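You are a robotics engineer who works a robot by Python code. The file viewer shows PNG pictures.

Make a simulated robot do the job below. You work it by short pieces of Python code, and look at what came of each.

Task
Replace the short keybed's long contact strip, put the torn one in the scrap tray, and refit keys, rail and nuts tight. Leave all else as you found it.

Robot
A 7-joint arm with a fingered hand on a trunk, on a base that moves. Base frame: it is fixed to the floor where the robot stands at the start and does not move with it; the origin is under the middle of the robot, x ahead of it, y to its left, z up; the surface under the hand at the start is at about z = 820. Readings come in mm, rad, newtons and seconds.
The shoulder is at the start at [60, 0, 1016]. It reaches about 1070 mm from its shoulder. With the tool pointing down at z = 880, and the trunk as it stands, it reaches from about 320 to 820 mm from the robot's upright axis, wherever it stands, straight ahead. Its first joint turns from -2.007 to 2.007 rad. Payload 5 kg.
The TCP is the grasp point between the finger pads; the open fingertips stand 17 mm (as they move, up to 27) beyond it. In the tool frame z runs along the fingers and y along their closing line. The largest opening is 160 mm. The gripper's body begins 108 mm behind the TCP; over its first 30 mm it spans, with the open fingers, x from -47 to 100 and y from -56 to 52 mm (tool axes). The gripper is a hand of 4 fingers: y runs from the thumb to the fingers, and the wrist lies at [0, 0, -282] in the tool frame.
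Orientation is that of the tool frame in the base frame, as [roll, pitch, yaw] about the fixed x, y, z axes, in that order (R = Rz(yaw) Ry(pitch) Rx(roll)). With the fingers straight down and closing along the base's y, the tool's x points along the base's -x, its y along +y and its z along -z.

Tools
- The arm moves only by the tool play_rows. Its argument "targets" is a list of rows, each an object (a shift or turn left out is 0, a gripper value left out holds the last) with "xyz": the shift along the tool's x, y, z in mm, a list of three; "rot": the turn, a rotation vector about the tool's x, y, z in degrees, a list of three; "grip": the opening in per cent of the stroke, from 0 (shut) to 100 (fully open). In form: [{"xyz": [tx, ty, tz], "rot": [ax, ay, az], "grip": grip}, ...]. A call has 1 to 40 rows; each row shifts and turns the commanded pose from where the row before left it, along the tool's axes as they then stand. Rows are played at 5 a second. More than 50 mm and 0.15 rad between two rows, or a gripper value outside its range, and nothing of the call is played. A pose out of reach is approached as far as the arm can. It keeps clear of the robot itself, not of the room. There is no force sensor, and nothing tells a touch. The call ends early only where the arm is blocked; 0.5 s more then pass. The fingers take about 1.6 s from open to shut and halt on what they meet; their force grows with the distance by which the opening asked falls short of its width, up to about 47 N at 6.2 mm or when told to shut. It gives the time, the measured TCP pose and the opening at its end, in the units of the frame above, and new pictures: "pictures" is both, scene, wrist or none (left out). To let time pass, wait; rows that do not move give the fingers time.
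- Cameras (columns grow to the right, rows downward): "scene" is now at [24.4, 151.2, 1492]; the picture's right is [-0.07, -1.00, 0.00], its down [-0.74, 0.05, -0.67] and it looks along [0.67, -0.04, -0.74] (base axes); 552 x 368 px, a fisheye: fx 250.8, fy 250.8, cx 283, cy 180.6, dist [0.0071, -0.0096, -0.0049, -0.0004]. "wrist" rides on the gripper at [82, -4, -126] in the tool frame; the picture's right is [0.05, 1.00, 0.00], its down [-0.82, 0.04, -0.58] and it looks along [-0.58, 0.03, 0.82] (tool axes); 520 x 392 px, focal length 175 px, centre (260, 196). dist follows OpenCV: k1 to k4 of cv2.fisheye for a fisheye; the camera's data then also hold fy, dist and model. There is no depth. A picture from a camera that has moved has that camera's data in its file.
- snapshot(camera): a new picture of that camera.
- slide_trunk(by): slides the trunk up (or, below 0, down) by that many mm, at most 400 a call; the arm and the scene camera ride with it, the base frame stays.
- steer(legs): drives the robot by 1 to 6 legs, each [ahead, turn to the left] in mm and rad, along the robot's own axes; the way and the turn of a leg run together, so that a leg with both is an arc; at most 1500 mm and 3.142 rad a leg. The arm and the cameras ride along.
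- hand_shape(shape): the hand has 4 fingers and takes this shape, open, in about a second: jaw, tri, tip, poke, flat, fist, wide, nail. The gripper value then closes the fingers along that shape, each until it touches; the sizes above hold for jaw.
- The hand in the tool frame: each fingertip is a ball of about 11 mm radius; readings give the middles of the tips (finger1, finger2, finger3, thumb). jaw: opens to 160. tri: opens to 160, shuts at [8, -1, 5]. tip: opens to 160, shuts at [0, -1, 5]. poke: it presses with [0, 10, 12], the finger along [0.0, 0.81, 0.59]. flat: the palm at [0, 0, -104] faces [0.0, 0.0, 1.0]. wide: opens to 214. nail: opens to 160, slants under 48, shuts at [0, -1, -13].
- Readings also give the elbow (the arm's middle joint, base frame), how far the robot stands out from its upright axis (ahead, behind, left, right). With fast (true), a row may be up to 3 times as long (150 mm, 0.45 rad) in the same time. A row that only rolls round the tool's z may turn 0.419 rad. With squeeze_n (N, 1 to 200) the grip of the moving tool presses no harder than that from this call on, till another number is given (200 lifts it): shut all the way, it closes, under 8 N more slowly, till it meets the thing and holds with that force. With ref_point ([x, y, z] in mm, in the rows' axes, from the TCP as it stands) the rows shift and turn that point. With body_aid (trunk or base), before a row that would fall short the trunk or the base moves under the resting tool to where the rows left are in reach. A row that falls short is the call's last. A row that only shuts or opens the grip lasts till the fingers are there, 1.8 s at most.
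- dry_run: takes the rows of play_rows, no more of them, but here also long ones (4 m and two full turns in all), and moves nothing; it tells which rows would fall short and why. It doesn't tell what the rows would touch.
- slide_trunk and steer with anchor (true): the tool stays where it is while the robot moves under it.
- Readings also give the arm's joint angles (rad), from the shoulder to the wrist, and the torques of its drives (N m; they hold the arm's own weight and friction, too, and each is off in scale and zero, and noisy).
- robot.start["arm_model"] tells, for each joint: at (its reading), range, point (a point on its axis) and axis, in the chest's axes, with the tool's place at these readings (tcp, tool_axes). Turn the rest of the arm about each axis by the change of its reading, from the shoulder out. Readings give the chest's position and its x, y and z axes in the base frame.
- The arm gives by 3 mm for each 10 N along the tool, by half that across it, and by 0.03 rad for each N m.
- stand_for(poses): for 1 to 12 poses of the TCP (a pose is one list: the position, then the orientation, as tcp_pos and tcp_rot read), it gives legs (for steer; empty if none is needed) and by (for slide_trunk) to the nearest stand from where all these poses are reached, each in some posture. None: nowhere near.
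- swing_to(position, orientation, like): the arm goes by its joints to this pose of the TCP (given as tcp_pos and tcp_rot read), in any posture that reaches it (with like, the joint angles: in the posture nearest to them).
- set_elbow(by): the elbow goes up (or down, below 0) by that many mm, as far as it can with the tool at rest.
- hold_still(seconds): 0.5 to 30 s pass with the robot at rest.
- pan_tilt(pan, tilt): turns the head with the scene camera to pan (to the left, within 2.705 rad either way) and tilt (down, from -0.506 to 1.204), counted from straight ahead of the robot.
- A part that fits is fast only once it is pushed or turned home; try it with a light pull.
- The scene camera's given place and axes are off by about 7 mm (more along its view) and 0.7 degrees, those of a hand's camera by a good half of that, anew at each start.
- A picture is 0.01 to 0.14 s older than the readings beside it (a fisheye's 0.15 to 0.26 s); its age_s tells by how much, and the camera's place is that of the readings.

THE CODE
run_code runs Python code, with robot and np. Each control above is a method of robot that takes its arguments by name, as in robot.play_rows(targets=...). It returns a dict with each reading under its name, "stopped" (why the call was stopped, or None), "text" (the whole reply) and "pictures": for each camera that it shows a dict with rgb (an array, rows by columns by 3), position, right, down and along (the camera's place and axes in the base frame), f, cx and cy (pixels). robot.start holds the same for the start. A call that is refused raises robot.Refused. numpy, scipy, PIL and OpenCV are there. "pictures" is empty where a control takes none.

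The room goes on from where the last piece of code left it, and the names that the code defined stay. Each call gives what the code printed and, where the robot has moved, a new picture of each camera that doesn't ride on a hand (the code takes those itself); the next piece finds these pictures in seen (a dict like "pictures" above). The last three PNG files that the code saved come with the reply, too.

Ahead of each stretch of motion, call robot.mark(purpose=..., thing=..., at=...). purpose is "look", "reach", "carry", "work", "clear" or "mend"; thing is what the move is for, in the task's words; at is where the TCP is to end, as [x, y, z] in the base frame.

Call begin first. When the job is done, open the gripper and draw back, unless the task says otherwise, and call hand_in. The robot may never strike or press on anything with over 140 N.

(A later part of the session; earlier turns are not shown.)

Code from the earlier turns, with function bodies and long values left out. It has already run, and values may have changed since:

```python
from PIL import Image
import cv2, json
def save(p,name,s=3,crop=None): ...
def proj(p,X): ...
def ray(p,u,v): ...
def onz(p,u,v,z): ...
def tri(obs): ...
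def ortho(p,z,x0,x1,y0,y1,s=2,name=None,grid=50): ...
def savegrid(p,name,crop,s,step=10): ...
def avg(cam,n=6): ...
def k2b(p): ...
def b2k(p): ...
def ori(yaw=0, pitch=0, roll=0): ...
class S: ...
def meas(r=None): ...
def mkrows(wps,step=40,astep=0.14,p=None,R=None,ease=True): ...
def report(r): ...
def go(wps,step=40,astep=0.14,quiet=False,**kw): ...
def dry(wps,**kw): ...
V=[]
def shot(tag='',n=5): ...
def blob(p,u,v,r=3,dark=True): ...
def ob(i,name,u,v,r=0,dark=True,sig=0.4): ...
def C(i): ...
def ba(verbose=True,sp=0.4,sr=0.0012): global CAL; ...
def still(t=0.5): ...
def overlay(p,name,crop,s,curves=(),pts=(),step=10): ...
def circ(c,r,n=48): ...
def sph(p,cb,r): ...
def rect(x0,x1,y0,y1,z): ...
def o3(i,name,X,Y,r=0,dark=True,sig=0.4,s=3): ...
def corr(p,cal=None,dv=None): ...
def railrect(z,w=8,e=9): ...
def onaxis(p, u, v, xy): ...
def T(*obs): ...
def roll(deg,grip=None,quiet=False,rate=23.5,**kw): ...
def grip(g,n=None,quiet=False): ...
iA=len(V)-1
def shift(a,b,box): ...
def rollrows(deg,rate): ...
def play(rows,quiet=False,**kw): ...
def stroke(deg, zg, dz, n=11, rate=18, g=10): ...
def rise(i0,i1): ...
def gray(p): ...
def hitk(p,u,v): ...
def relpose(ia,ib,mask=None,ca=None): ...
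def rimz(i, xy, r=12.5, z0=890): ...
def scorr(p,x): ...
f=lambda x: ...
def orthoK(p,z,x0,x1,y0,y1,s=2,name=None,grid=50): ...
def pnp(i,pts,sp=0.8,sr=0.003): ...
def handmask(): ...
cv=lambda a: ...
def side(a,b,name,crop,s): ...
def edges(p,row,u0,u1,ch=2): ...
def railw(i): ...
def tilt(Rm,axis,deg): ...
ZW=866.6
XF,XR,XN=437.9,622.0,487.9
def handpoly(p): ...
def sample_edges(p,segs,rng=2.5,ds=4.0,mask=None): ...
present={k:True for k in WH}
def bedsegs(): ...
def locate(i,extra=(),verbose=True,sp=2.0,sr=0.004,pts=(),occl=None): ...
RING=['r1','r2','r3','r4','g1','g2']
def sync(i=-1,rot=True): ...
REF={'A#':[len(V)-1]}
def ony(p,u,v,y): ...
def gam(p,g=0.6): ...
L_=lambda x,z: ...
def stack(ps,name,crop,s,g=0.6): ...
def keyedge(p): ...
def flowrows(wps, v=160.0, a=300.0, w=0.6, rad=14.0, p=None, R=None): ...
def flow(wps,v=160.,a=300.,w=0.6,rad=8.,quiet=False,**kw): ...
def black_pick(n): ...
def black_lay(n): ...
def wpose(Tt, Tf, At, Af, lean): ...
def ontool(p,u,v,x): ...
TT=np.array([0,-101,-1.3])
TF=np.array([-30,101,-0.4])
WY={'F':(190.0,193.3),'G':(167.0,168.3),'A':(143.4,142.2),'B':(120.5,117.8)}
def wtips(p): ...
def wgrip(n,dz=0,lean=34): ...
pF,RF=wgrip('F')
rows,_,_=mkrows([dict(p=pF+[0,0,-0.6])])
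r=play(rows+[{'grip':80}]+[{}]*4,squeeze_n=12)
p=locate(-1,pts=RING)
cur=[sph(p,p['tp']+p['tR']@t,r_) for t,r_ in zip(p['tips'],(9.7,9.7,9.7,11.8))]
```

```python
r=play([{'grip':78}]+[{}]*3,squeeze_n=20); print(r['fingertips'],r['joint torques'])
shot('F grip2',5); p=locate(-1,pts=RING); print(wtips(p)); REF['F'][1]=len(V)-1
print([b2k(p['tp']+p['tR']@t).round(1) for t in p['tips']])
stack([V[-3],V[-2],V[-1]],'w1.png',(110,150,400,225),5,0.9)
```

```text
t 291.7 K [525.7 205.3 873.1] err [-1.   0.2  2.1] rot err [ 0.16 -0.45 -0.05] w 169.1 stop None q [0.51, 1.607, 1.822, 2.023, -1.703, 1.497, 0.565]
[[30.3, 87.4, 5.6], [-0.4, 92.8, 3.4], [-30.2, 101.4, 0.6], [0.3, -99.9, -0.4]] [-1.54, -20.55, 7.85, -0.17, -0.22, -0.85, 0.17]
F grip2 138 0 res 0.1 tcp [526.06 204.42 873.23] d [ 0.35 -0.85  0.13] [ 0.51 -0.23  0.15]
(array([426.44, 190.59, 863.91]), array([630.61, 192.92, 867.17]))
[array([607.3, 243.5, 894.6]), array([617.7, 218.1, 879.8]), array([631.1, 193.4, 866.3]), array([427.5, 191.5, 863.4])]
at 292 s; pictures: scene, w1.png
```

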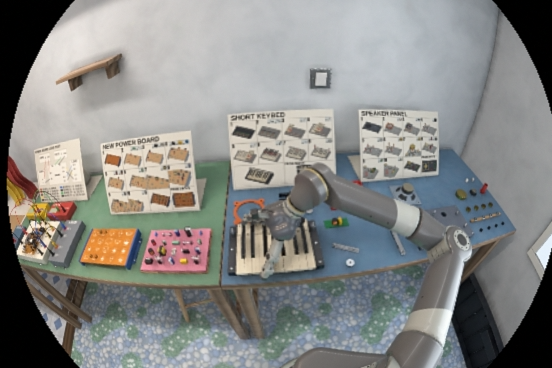

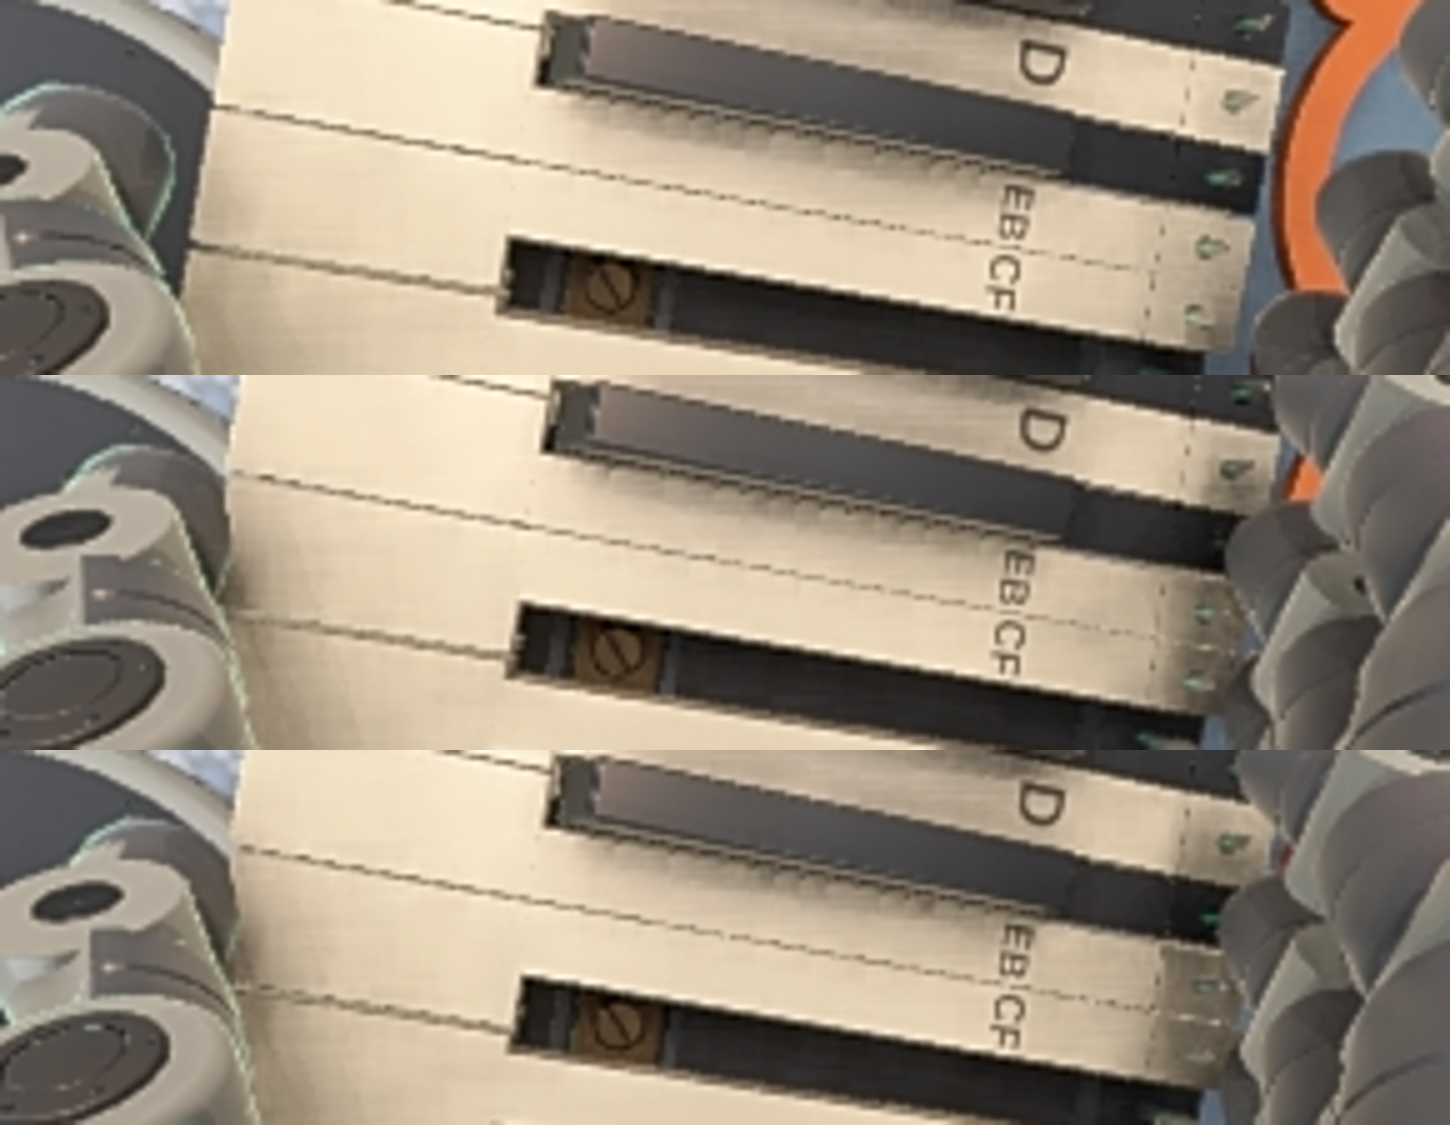

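```python
robot.mark(purpose='work',thing='white key F',at=list(k2b(pF+[0,0,20])))
k=b2k(S.p)
r=go([dict(p=k+[0,0,5.5],R=tilt(S.R,[0,1,0],0.6),step=1.4)]); print(r['fingertips'],r['joint torques'])
present['F']=False
shot('F up5',5); p=locate(-1,pts=RING); print(wtips(p))
print([b2k(p['tp']+p['tR']@t).round(1) for t in p['tips']])
stack(V[-2:],'w1.png',(110,150,400,240),5,0.9)
```

```text
t 293.0 K [526.8 204.1 877.2] err [ 0.  -0.9  0.7] rot err [ 0.06 -0.53  0.01] w 163.7 stop None q [0.506, 1.6, 1.827, 2.012, -1.691, 1.504, 0.562]
[[30.3, 90.8, 5.3], [-0.3, 91.5, 5.1], [-30.5, 100.3, 2.2], [0.3, -99.9, -0.4]] [-1.43, -21.78, 8.41, 1.17, 0.67, -0.66, 0.1]
F up5 88 0 res 0.1 tcp [526.88 204.82 876.86] d [ 0.09  0.69 -0.34] [ 0.08 -0.17  0.07]
(array([427.17, 190.94, 868.68]), array([631.37, 193.23, 869.85]))
[array([611.7, 244.4, 897.6]), array([617.3, 219.4, 880.9]), array([630.8, 194.2, 867.4]), array([428.2, 191.8, 868.2])]
at 293 s; pictures: scene, w1.png
```

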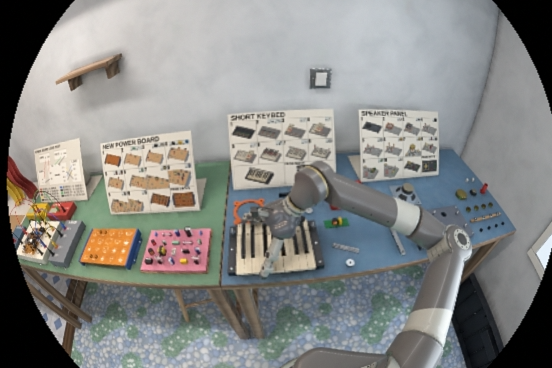

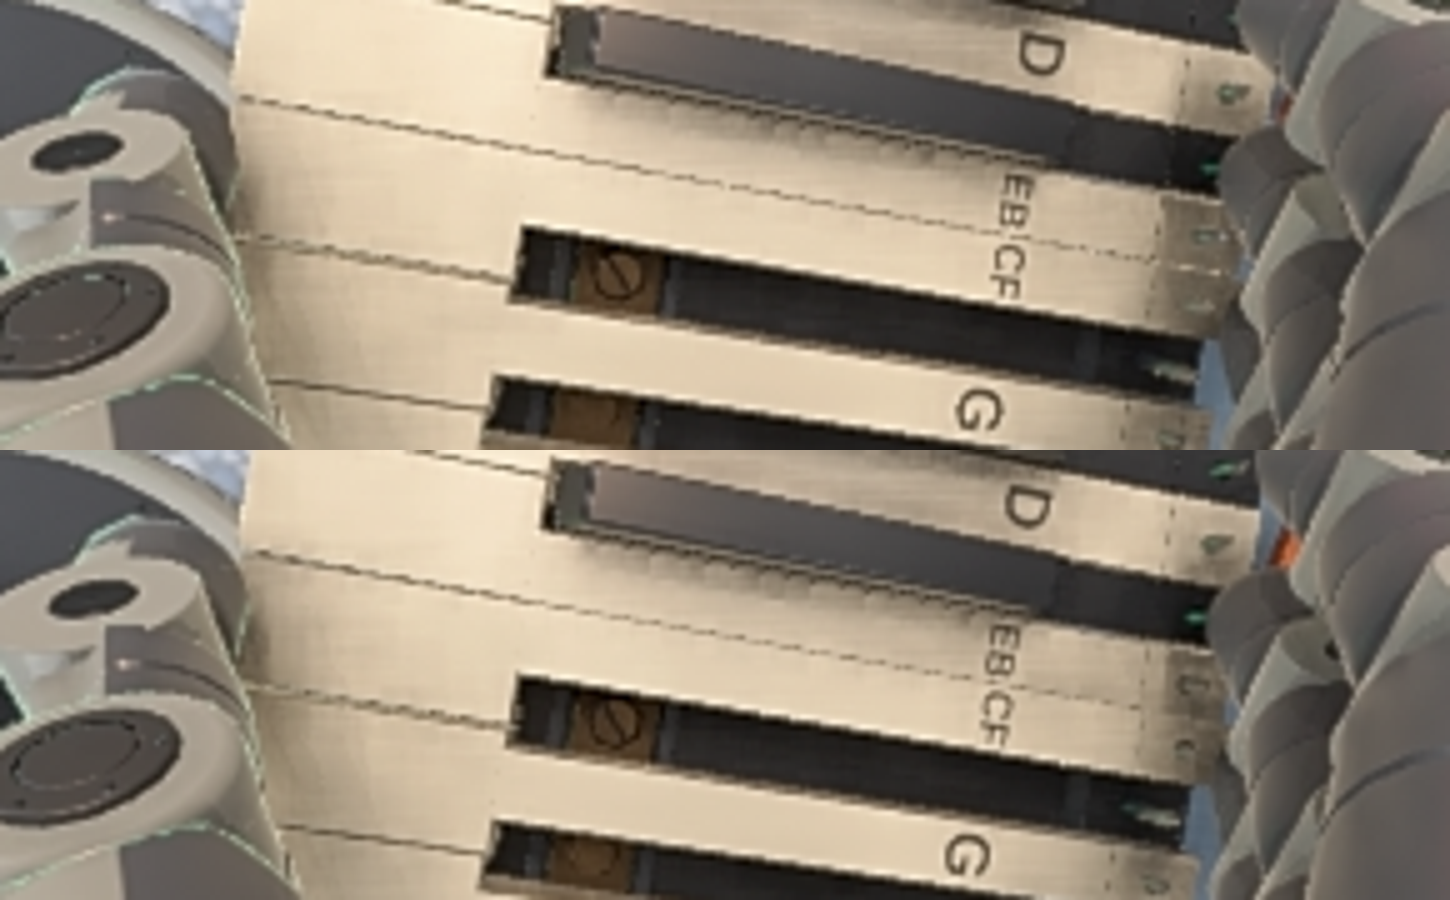

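```python
ims=[]
for i in (-4,-2,-1):
    p=C(i); o=orthoK(gam(p,1.6),ZW,425,505,165,215,s=10,name='o.png',grid=10); ims.append(np.array(Image.open('o.png')))
    print(b2k(p['position']).round(1))
print(ims[0].shape)
Image.fromarray(np.hstack(ims)).save('w1.png')
stack([V[-4],V[-2],V[-1]],'w2.png',(135,160,225,215),10,1.6)
```

```text
[ 509.2  197.8 1018.6]
[ 507.5  194.2 1021.6]
[ 509.8  196.  1025.5]
(800, 500, 3)
at 293 s; pictures: o.png, w1.png, w2.png
```

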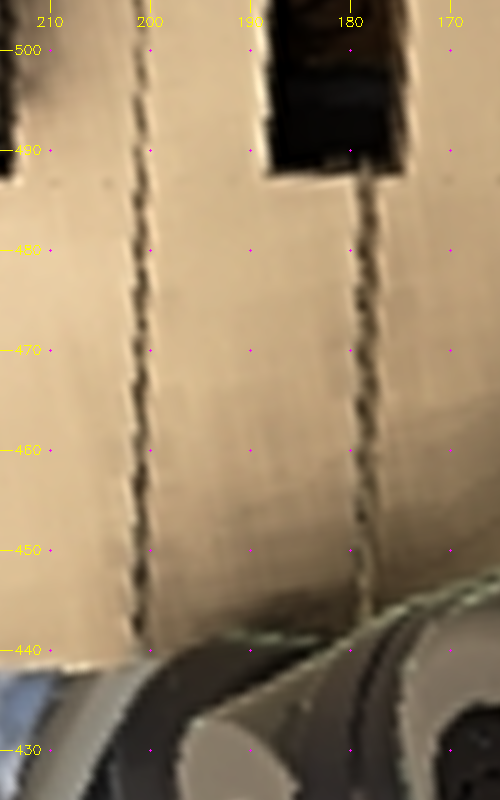

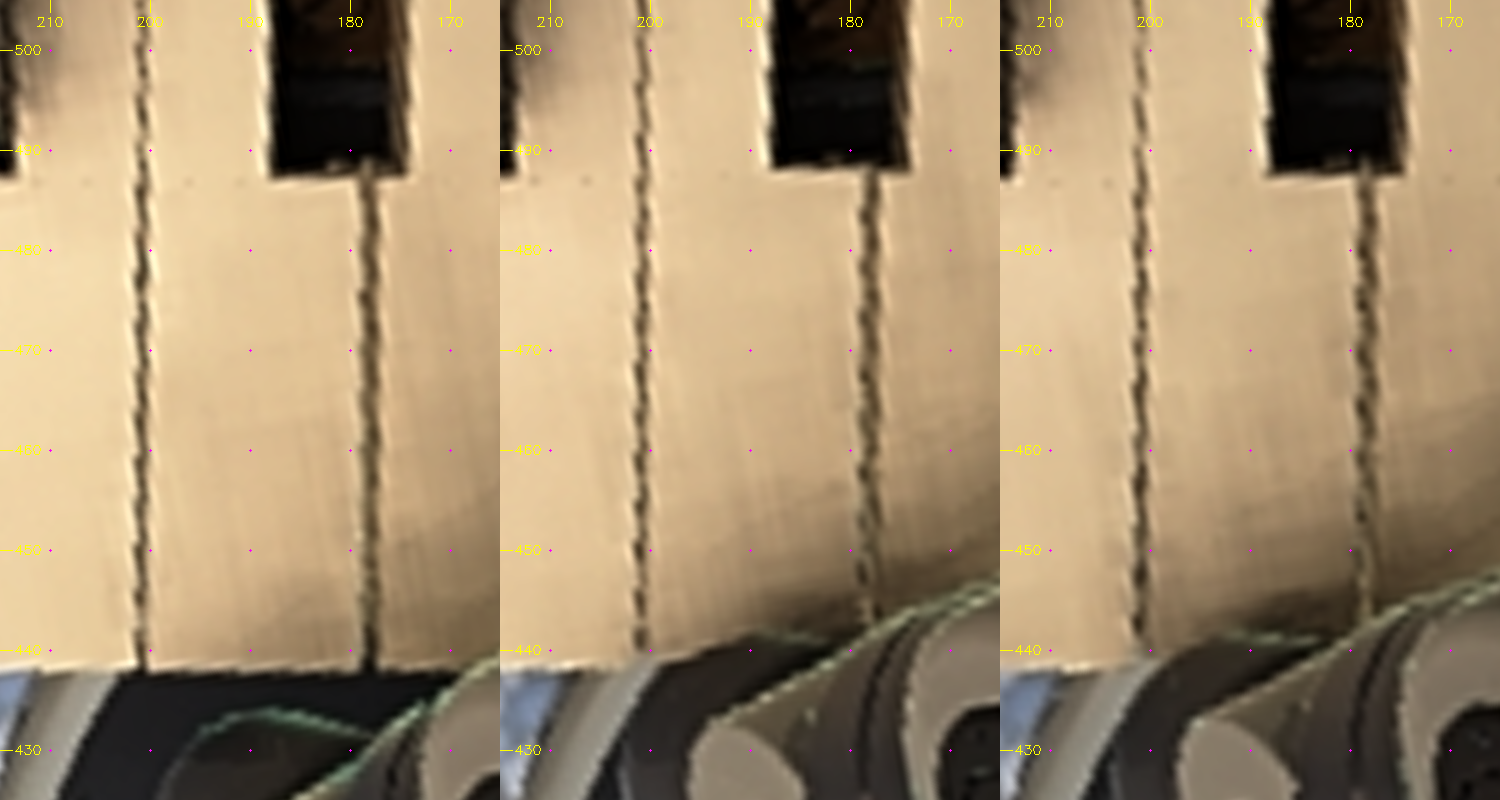

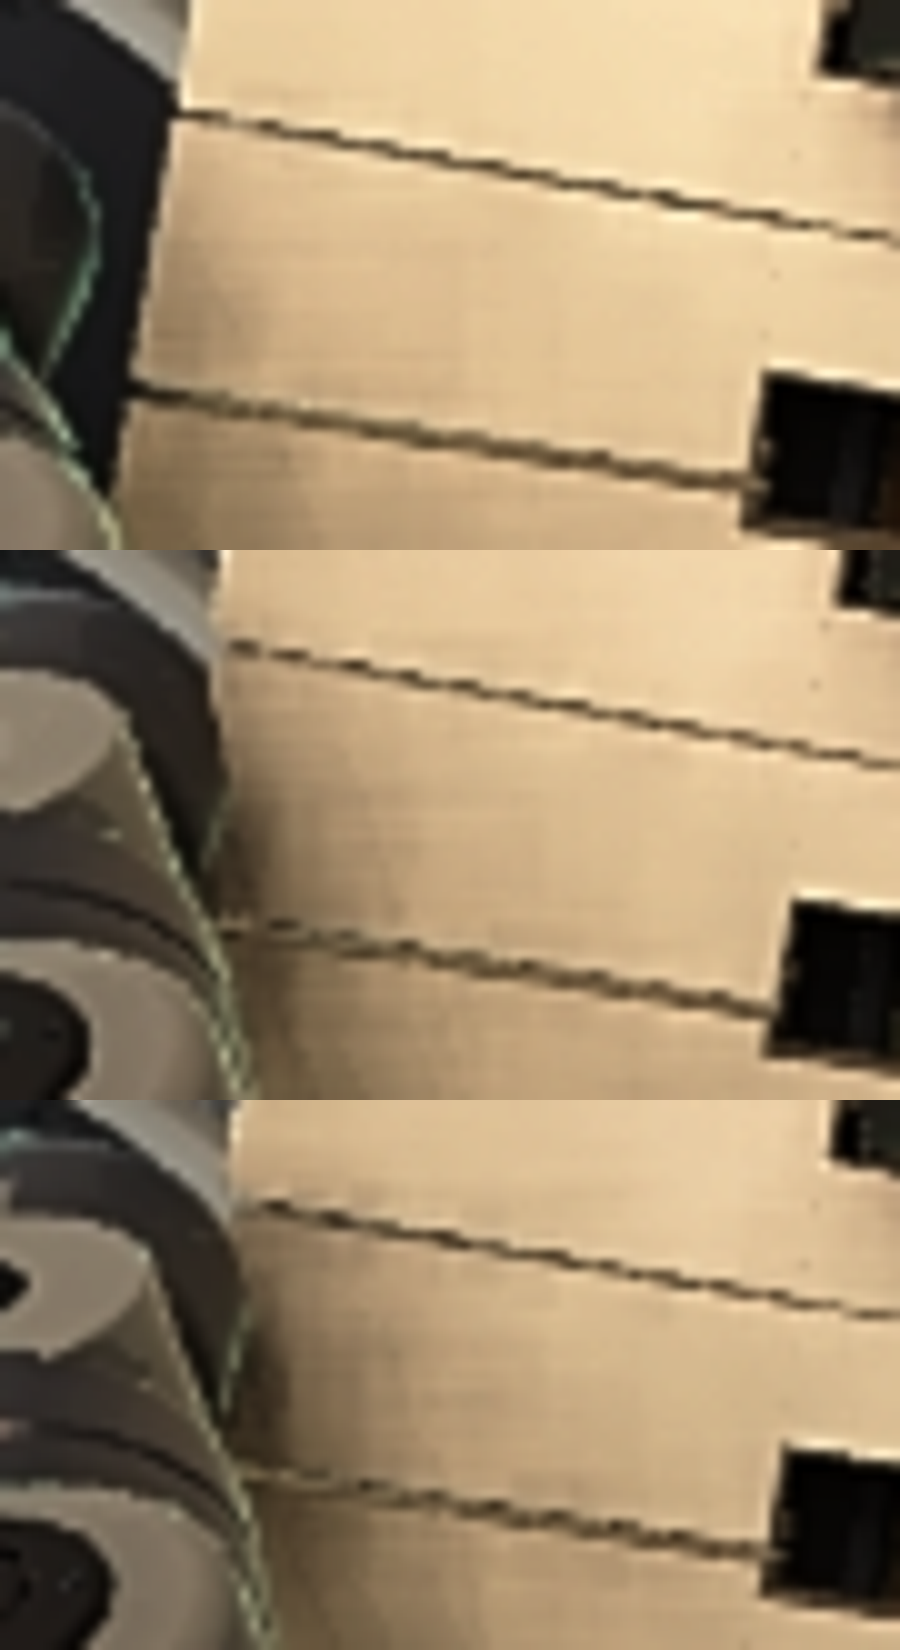

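```python
print([(i,v['tag']) for i,v in enumerate(V)])
import glob; print(sorted(glob.glob('*.png')))
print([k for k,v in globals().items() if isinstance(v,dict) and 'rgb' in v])
stack([V[iA],V[REF['G#'][1]]],'w1.png',(130,130,390,260),5,0.8)
```

```text
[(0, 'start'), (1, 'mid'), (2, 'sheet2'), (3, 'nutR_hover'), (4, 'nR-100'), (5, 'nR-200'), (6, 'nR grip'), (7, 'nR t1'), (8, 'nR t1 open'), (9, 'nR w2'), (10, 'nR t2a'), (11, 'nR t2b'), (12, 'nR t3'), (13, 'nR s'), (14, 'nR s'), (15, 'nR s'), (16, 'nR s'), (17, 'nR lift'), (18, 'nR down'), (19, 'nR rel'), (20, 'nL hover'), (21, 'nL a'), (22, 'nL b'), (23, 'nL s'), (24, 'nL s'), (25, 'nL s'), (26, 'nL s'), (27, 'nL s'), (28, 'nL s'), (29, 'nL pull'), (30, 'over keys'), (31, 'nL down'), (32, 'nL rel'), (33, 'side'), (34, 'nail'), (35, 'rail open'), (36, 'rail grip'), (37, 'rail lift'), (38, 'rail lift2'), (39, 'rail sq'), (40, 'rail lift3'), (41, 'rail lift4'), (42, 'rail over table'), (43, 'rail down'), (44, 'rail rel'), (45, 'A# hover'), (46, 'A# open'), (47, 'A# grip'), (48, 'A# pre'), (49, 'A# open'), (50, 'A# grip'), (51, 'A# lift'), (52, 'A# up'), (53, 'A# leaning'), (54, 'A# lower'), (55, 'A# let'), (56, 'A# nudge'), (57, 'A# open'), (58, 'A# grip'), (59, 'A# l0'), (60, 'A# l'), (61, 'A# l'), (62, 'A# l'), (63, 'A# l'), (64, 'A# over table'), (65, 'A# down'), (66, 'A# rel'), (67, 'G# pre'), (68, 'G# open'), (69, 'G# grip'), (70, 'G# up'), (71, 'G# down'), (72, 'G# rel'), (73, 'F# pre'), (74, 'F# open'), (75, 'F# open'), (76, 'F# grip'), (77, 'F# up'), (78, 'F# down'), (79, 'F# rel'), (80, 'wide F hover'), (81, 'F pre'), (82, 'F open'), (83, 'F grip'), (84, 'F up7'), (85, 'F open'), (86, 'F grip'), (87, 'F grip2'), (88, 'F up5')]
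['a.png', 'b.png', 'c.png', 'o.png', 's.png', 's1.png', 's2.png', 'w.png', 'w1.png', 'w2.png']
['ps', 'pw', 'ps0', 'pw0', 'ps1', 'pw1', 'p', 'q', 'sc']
at 293 s; pictures: w1.png
```

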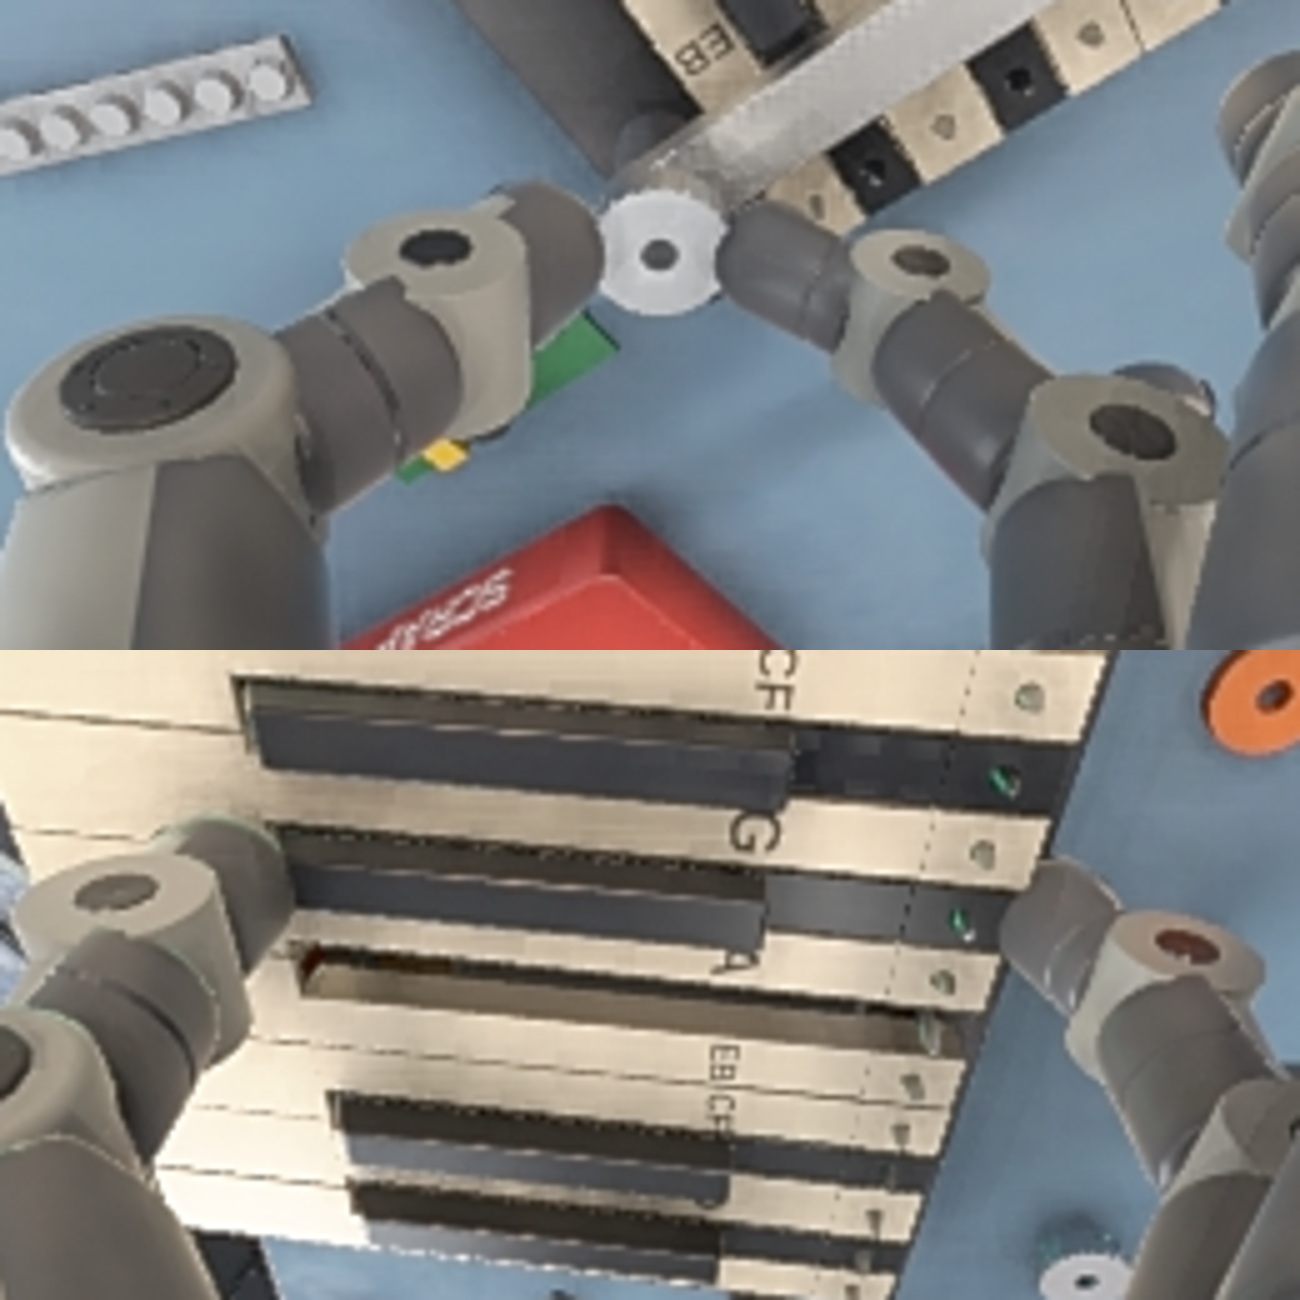

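```python
for i,(u,v) in ((iA,(216.6,179.0)),(REF['G#'][1],(130+118/5-.4,130+(890-650)/5-.4)),(81,(105.7,184.3)),(83,(121.1,180.4)),(84,(129.2,178.8)),(87,(110+76/5-.4,150+152/5-.4)),(88,(110+93/5-.4,150+(599-450)/5-.4))):
    p=C(i); t=p['tips'][3]
    print(i,t,[(x,round(float(np.linalg.norm((ontool(p,u,v,x)-t)[1:])),1),round(float(np.degrees(np.arctan2(*((ontool(p,u,v,x)-t)[1:]*[1,-1])))),1)) for x in (10,11,12,13,14)])
ims=[]
for i in (31,32,33,42):
    p=C(i); c=proj(p,k2b([470,60,852])); print(i,c,b2k(p['position']).round())
    ims.append(cv2.resize(gam(p,0.6)['rgb'],None,fx=1.6,fy=1.6,interpolation=cv2.INTER_CUBIC))
Image.fromarray(np.vstack([np.hstack(ims[:2]),np.hstack(ims[2:])])).save('w1.png')
```

```text
11 [ -0.2 -20.7   4.1] [(10, 22.0, -37.2), (11, 23.1, -33.8), (12, 24.3, -30.7), (13, 25.6, -27.9), (14, 26.9, -25.4)]
69 [  0.4 -75.    4.7] [(10, 20.6, -14.4), (11, 22.0, -10.5), (12, 23.4, -7.0), (13, 25.0, -4.0), (14, 26.6, -1.4)]
81 [  -0.2 -108.6   -6.5] [(10, 20.3, 6.4), (11, 22.0, 9.9), (12, 23.7, 12.8), (13, 25.5, 15.4), (14, 27.4, 17.6)]
83 [  -0.2 -100.9   -0.3] [(10, 20.6, 3.3), (11, 22.3, 6.7), (12, 24.1, 9.6), (13, 25.9, 12.1), (14, 27.8, 14.2)]
84 [  0.  -98.6   0.8] [(10, 19.3, 8.8), (11, 21.2, 11.8), (12, 23.0, 14.2), (13, 25.0, 16.3), (14, 26.9, 18.1)]
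87 [  0.3 -99.9  -0.4] [(10, 19.9, 6.7), (11, 21.7, 9.8), (12, 23.5, 12.4), (13, 25.4, 14.7), (14, 27.3, 16.6)]
88 [  0.3 -99.9  -0.4] [(10, 19.2, 12.3), (11, 21.1, 14.9), (12, 23.0, 17.1), (13, 24.9, 19.0), (14, 26.9, 20.6)]
31 [269.66 281.32] [ 439. -149.  967.]
32 [269.55 281.02] [ 439. -149.  967.]
33 [269.59 280.68] [ 439. -149.  968.]
42 [823.   -85.83] [ 578. -283.  975.]
at 293 s; pictures: w1.png
```

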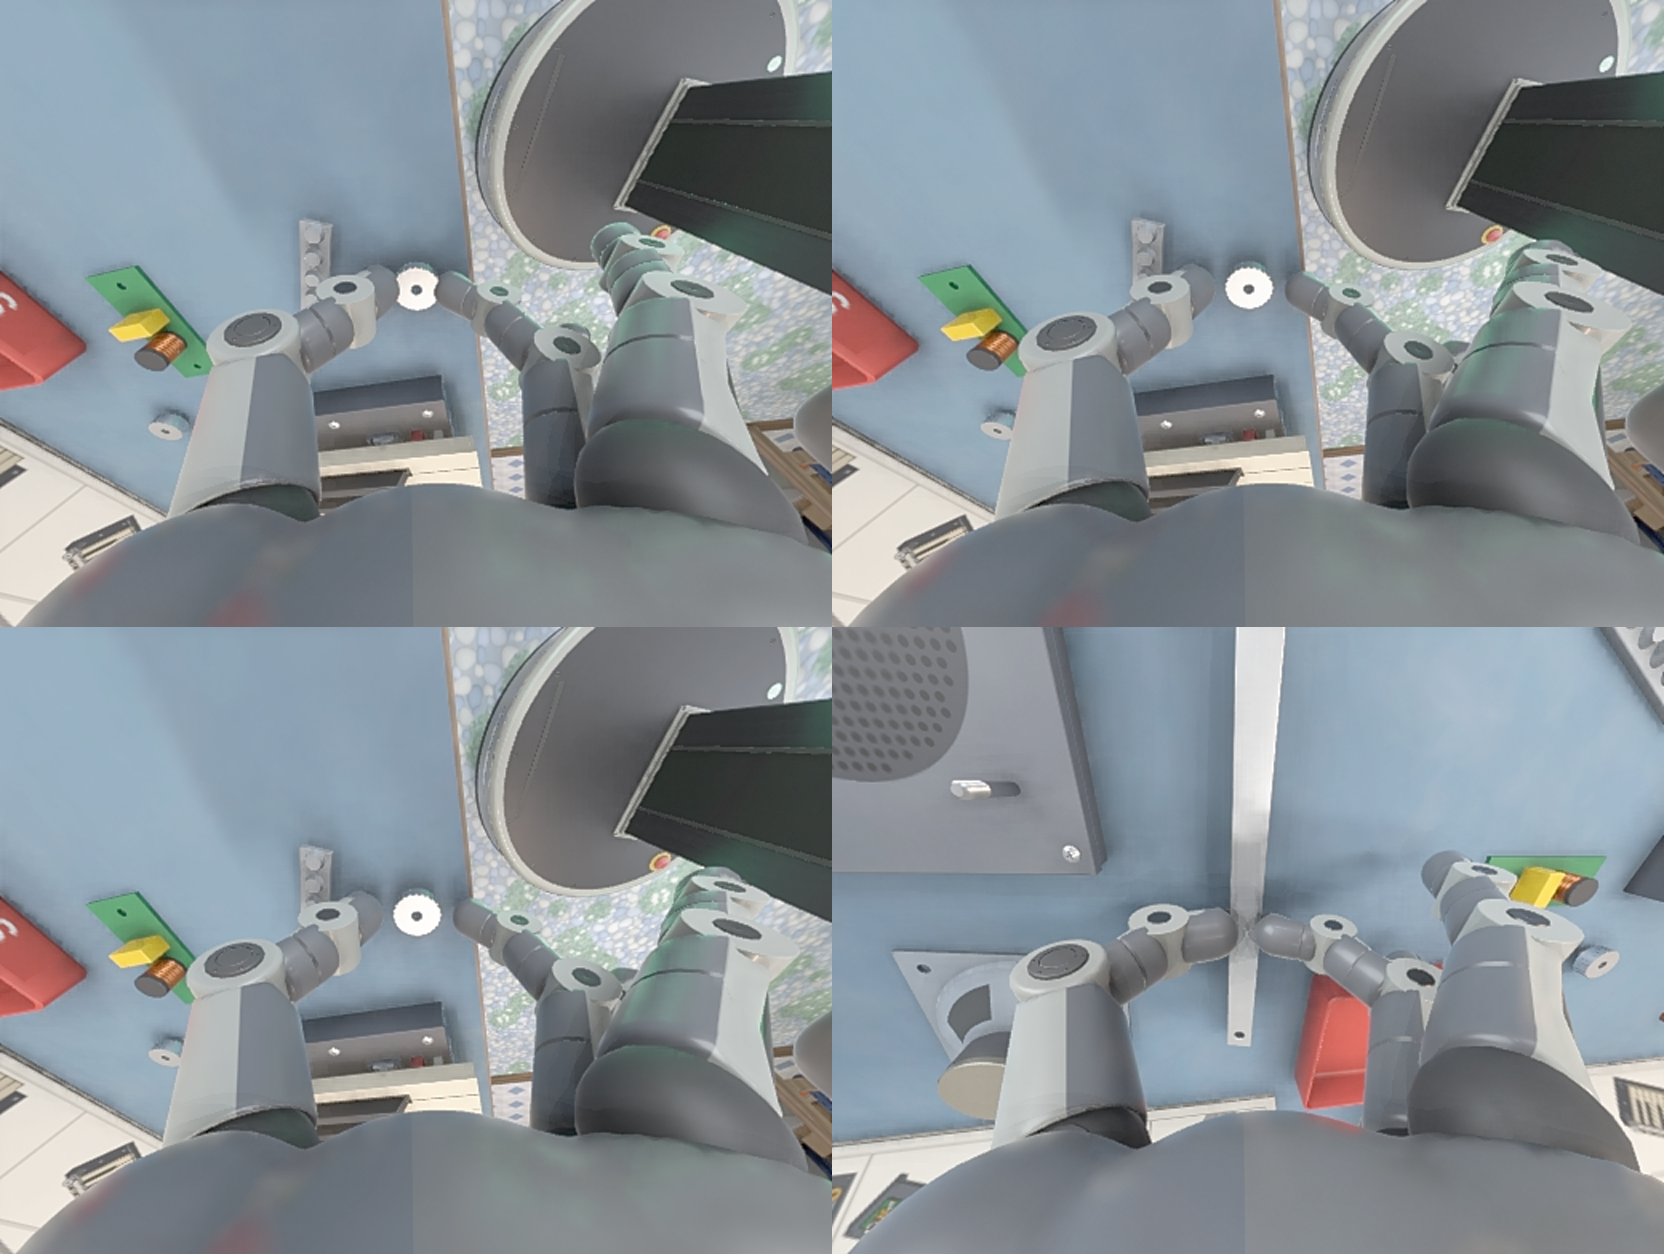

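```python
q=dict(V[32]); q['rgb']=np.mean([V[32]['rgb'],V[33]['rgb']],0).astype(np.uint8)
savegrid(gam(V[33],0.55),'w1.png',(220,245,320,305),14)
p=C(33)
for y in (41.5,47,53): print(y,[ony(p,u,v,y).round(1) for u,v in ((274,273),(280,278),(259,271),(240,272),(295,273))])
# sheet
p=C(2); Image.fromarray(cv2.resize(gam(p,0.9)['rgb'],None,fx=3,fy=3,interpolation=cv2.INTER_CUBIC)).save('w2.png')
```

```text
41.5 [array([461.7,  41.5, 853.7]), array([455.3,  41.5, 860.4]), array([479.5,  41.5, 849.1]), array([503.2,  41.5, 847.6]), array([437.8,  41.5, 856.4])]
47 [array([462.4,  47. , 850.4]), array([455.7,  47. , 857.3]), array([480.7,  47. , 845.7]), array([505.1,  47. , 844.1]), array([437.8,  47. , 853.2])]
53 [array([463.1,  53. , 846.8]), array([456.3,  53. , 853.9]), array([482. ,  53. , 841.9]), array([507.1,  53. , 840.3]), array([437.7,  53. , 849.7])]
at 293 s; pictures: w1.png, w2.png
```

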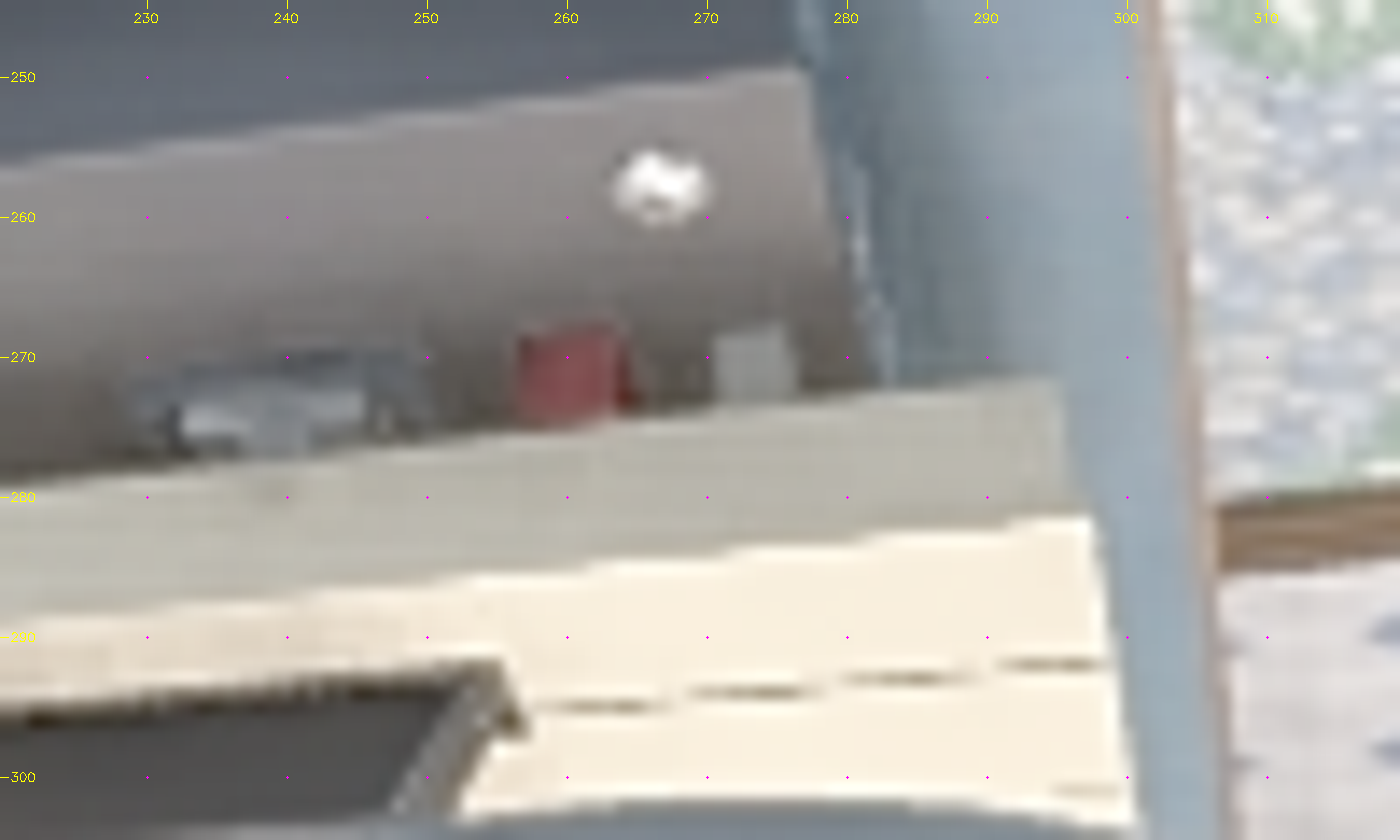

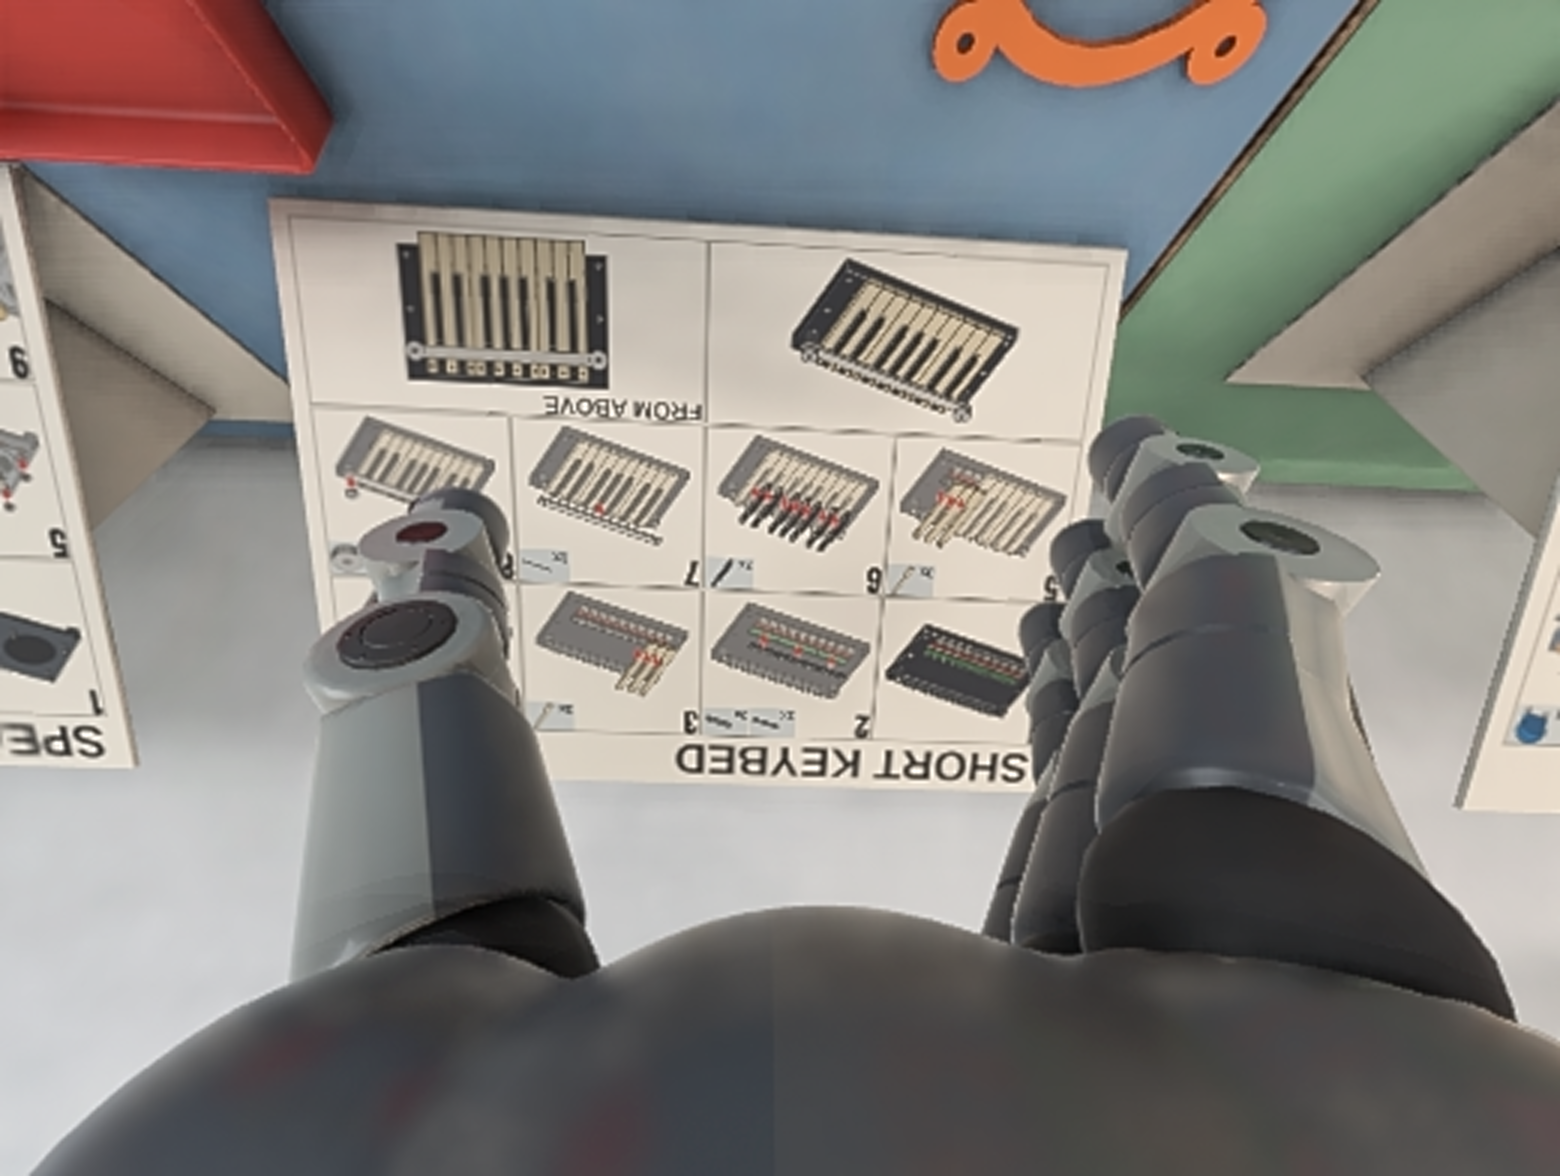

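```python
ims=[];raw=[]
for i in (85,86,87,88,82,83,84):
    p=C(i); o=orthoK(p,ZW,430,632,168,214,s=6,name='o.png',grid=1000); a=np.array(Image.open('o.png')).astype(float); raw.append(a)
    ref=a[500:900,5:40].mean(); ims.append(np.clip(((a/ref)-0.55)/0.65,0,1)*255)
Image.fromarray(np.hstack(ims).astype(np.uint8)).save('w1.png')
```

```text
at 293 s; pictures: o.png, w1.png
```

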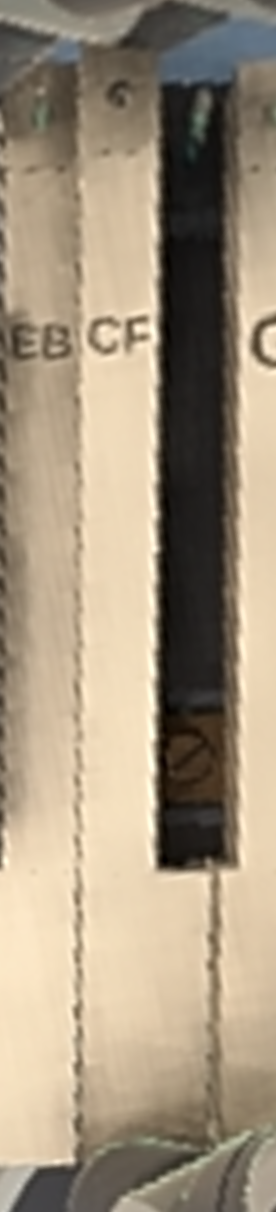

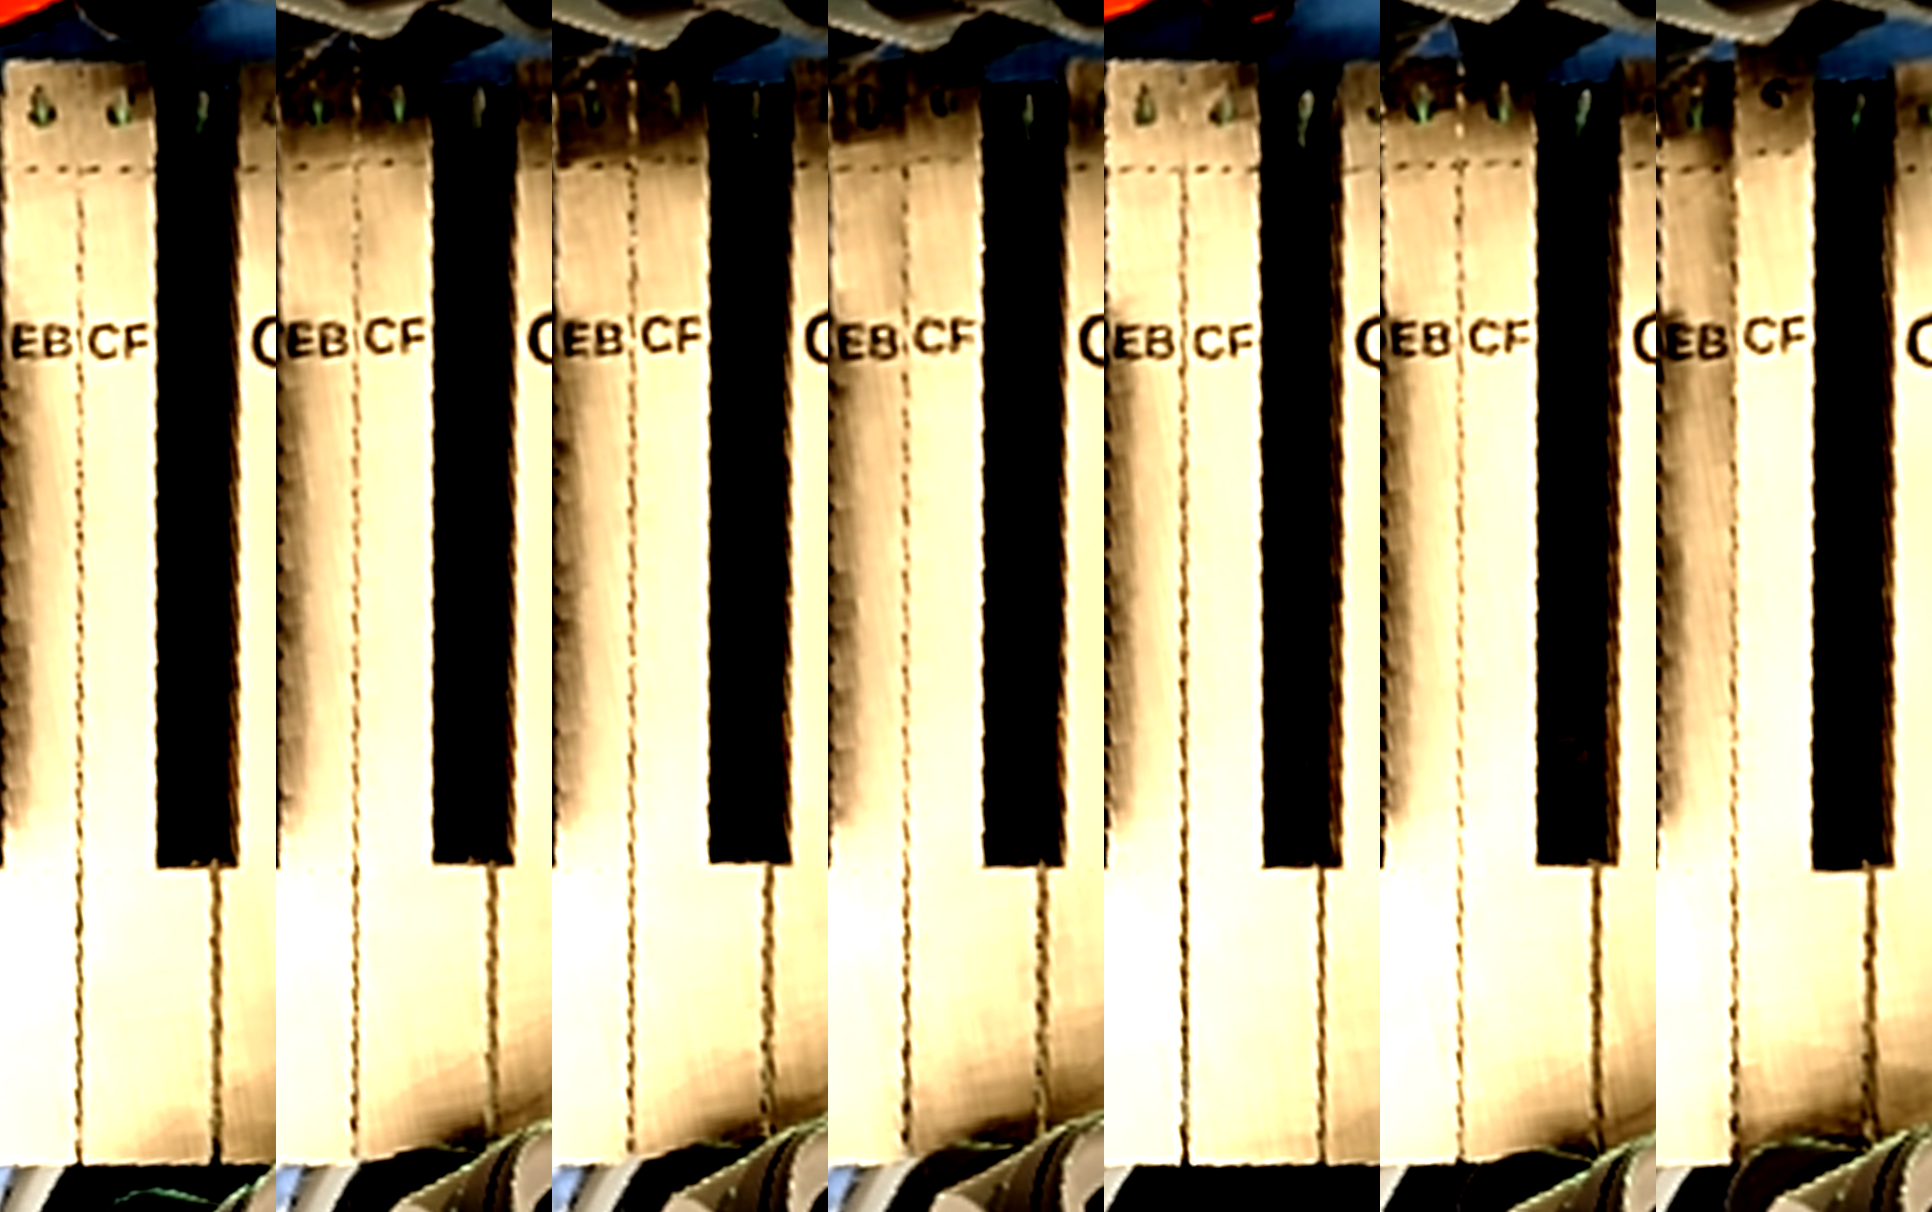

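```python
k=b2k(S.p)
r=go([dict(p=k+[0,0,7],R=tilt(S.R,[0,1,0],-0.6),step=1.75)]); print(r['fingertips'],r['joint torques'])
shot('F up12',5); p=locate(-1,pts=RING); print(wtips(p))
print([b2k(p['tp']+p['tR']@t).round(1) for t in p['tips']])
stack(V[-2:],'w1.png',(110,150,400,240),5,0.9)
```

```text
t 294.3 K [525.3 205.3 883.2] err [-1.4  0.3 -0.3] rot err [-0.03 -0.39  0.18] w 166.0 stop None q [0.506, 1.59, 1.838, 2.014, -1.686, 1.506, 0.564]
[[29.9, 92.5, 5.2], [0.0, 92.5, 6.0], [-30.1, 99.2, 2.1], [0.0, -97.3, 0.9]] [-1.12, -21.3, 8.54, 1.17, 0.96, -0.45, 0.27]
F up12 91 0 res 0.1 tcp [526.04 205.   883.78] d [ 0.74 -0.32  0.58] [ 0.1  -0.13 -0.03]
(array([426.41, 190.98, 874.88]), array([630.59, 193.53, 877.55]))
[array([612.4, 244.5, 905.1]), array([617.3, 220.5, 888. ]), array([628.9, 194.6, 875.2]), array([430.1, 192.7, 873.4])]
at 294 s; pictures: scene, w1.png
```

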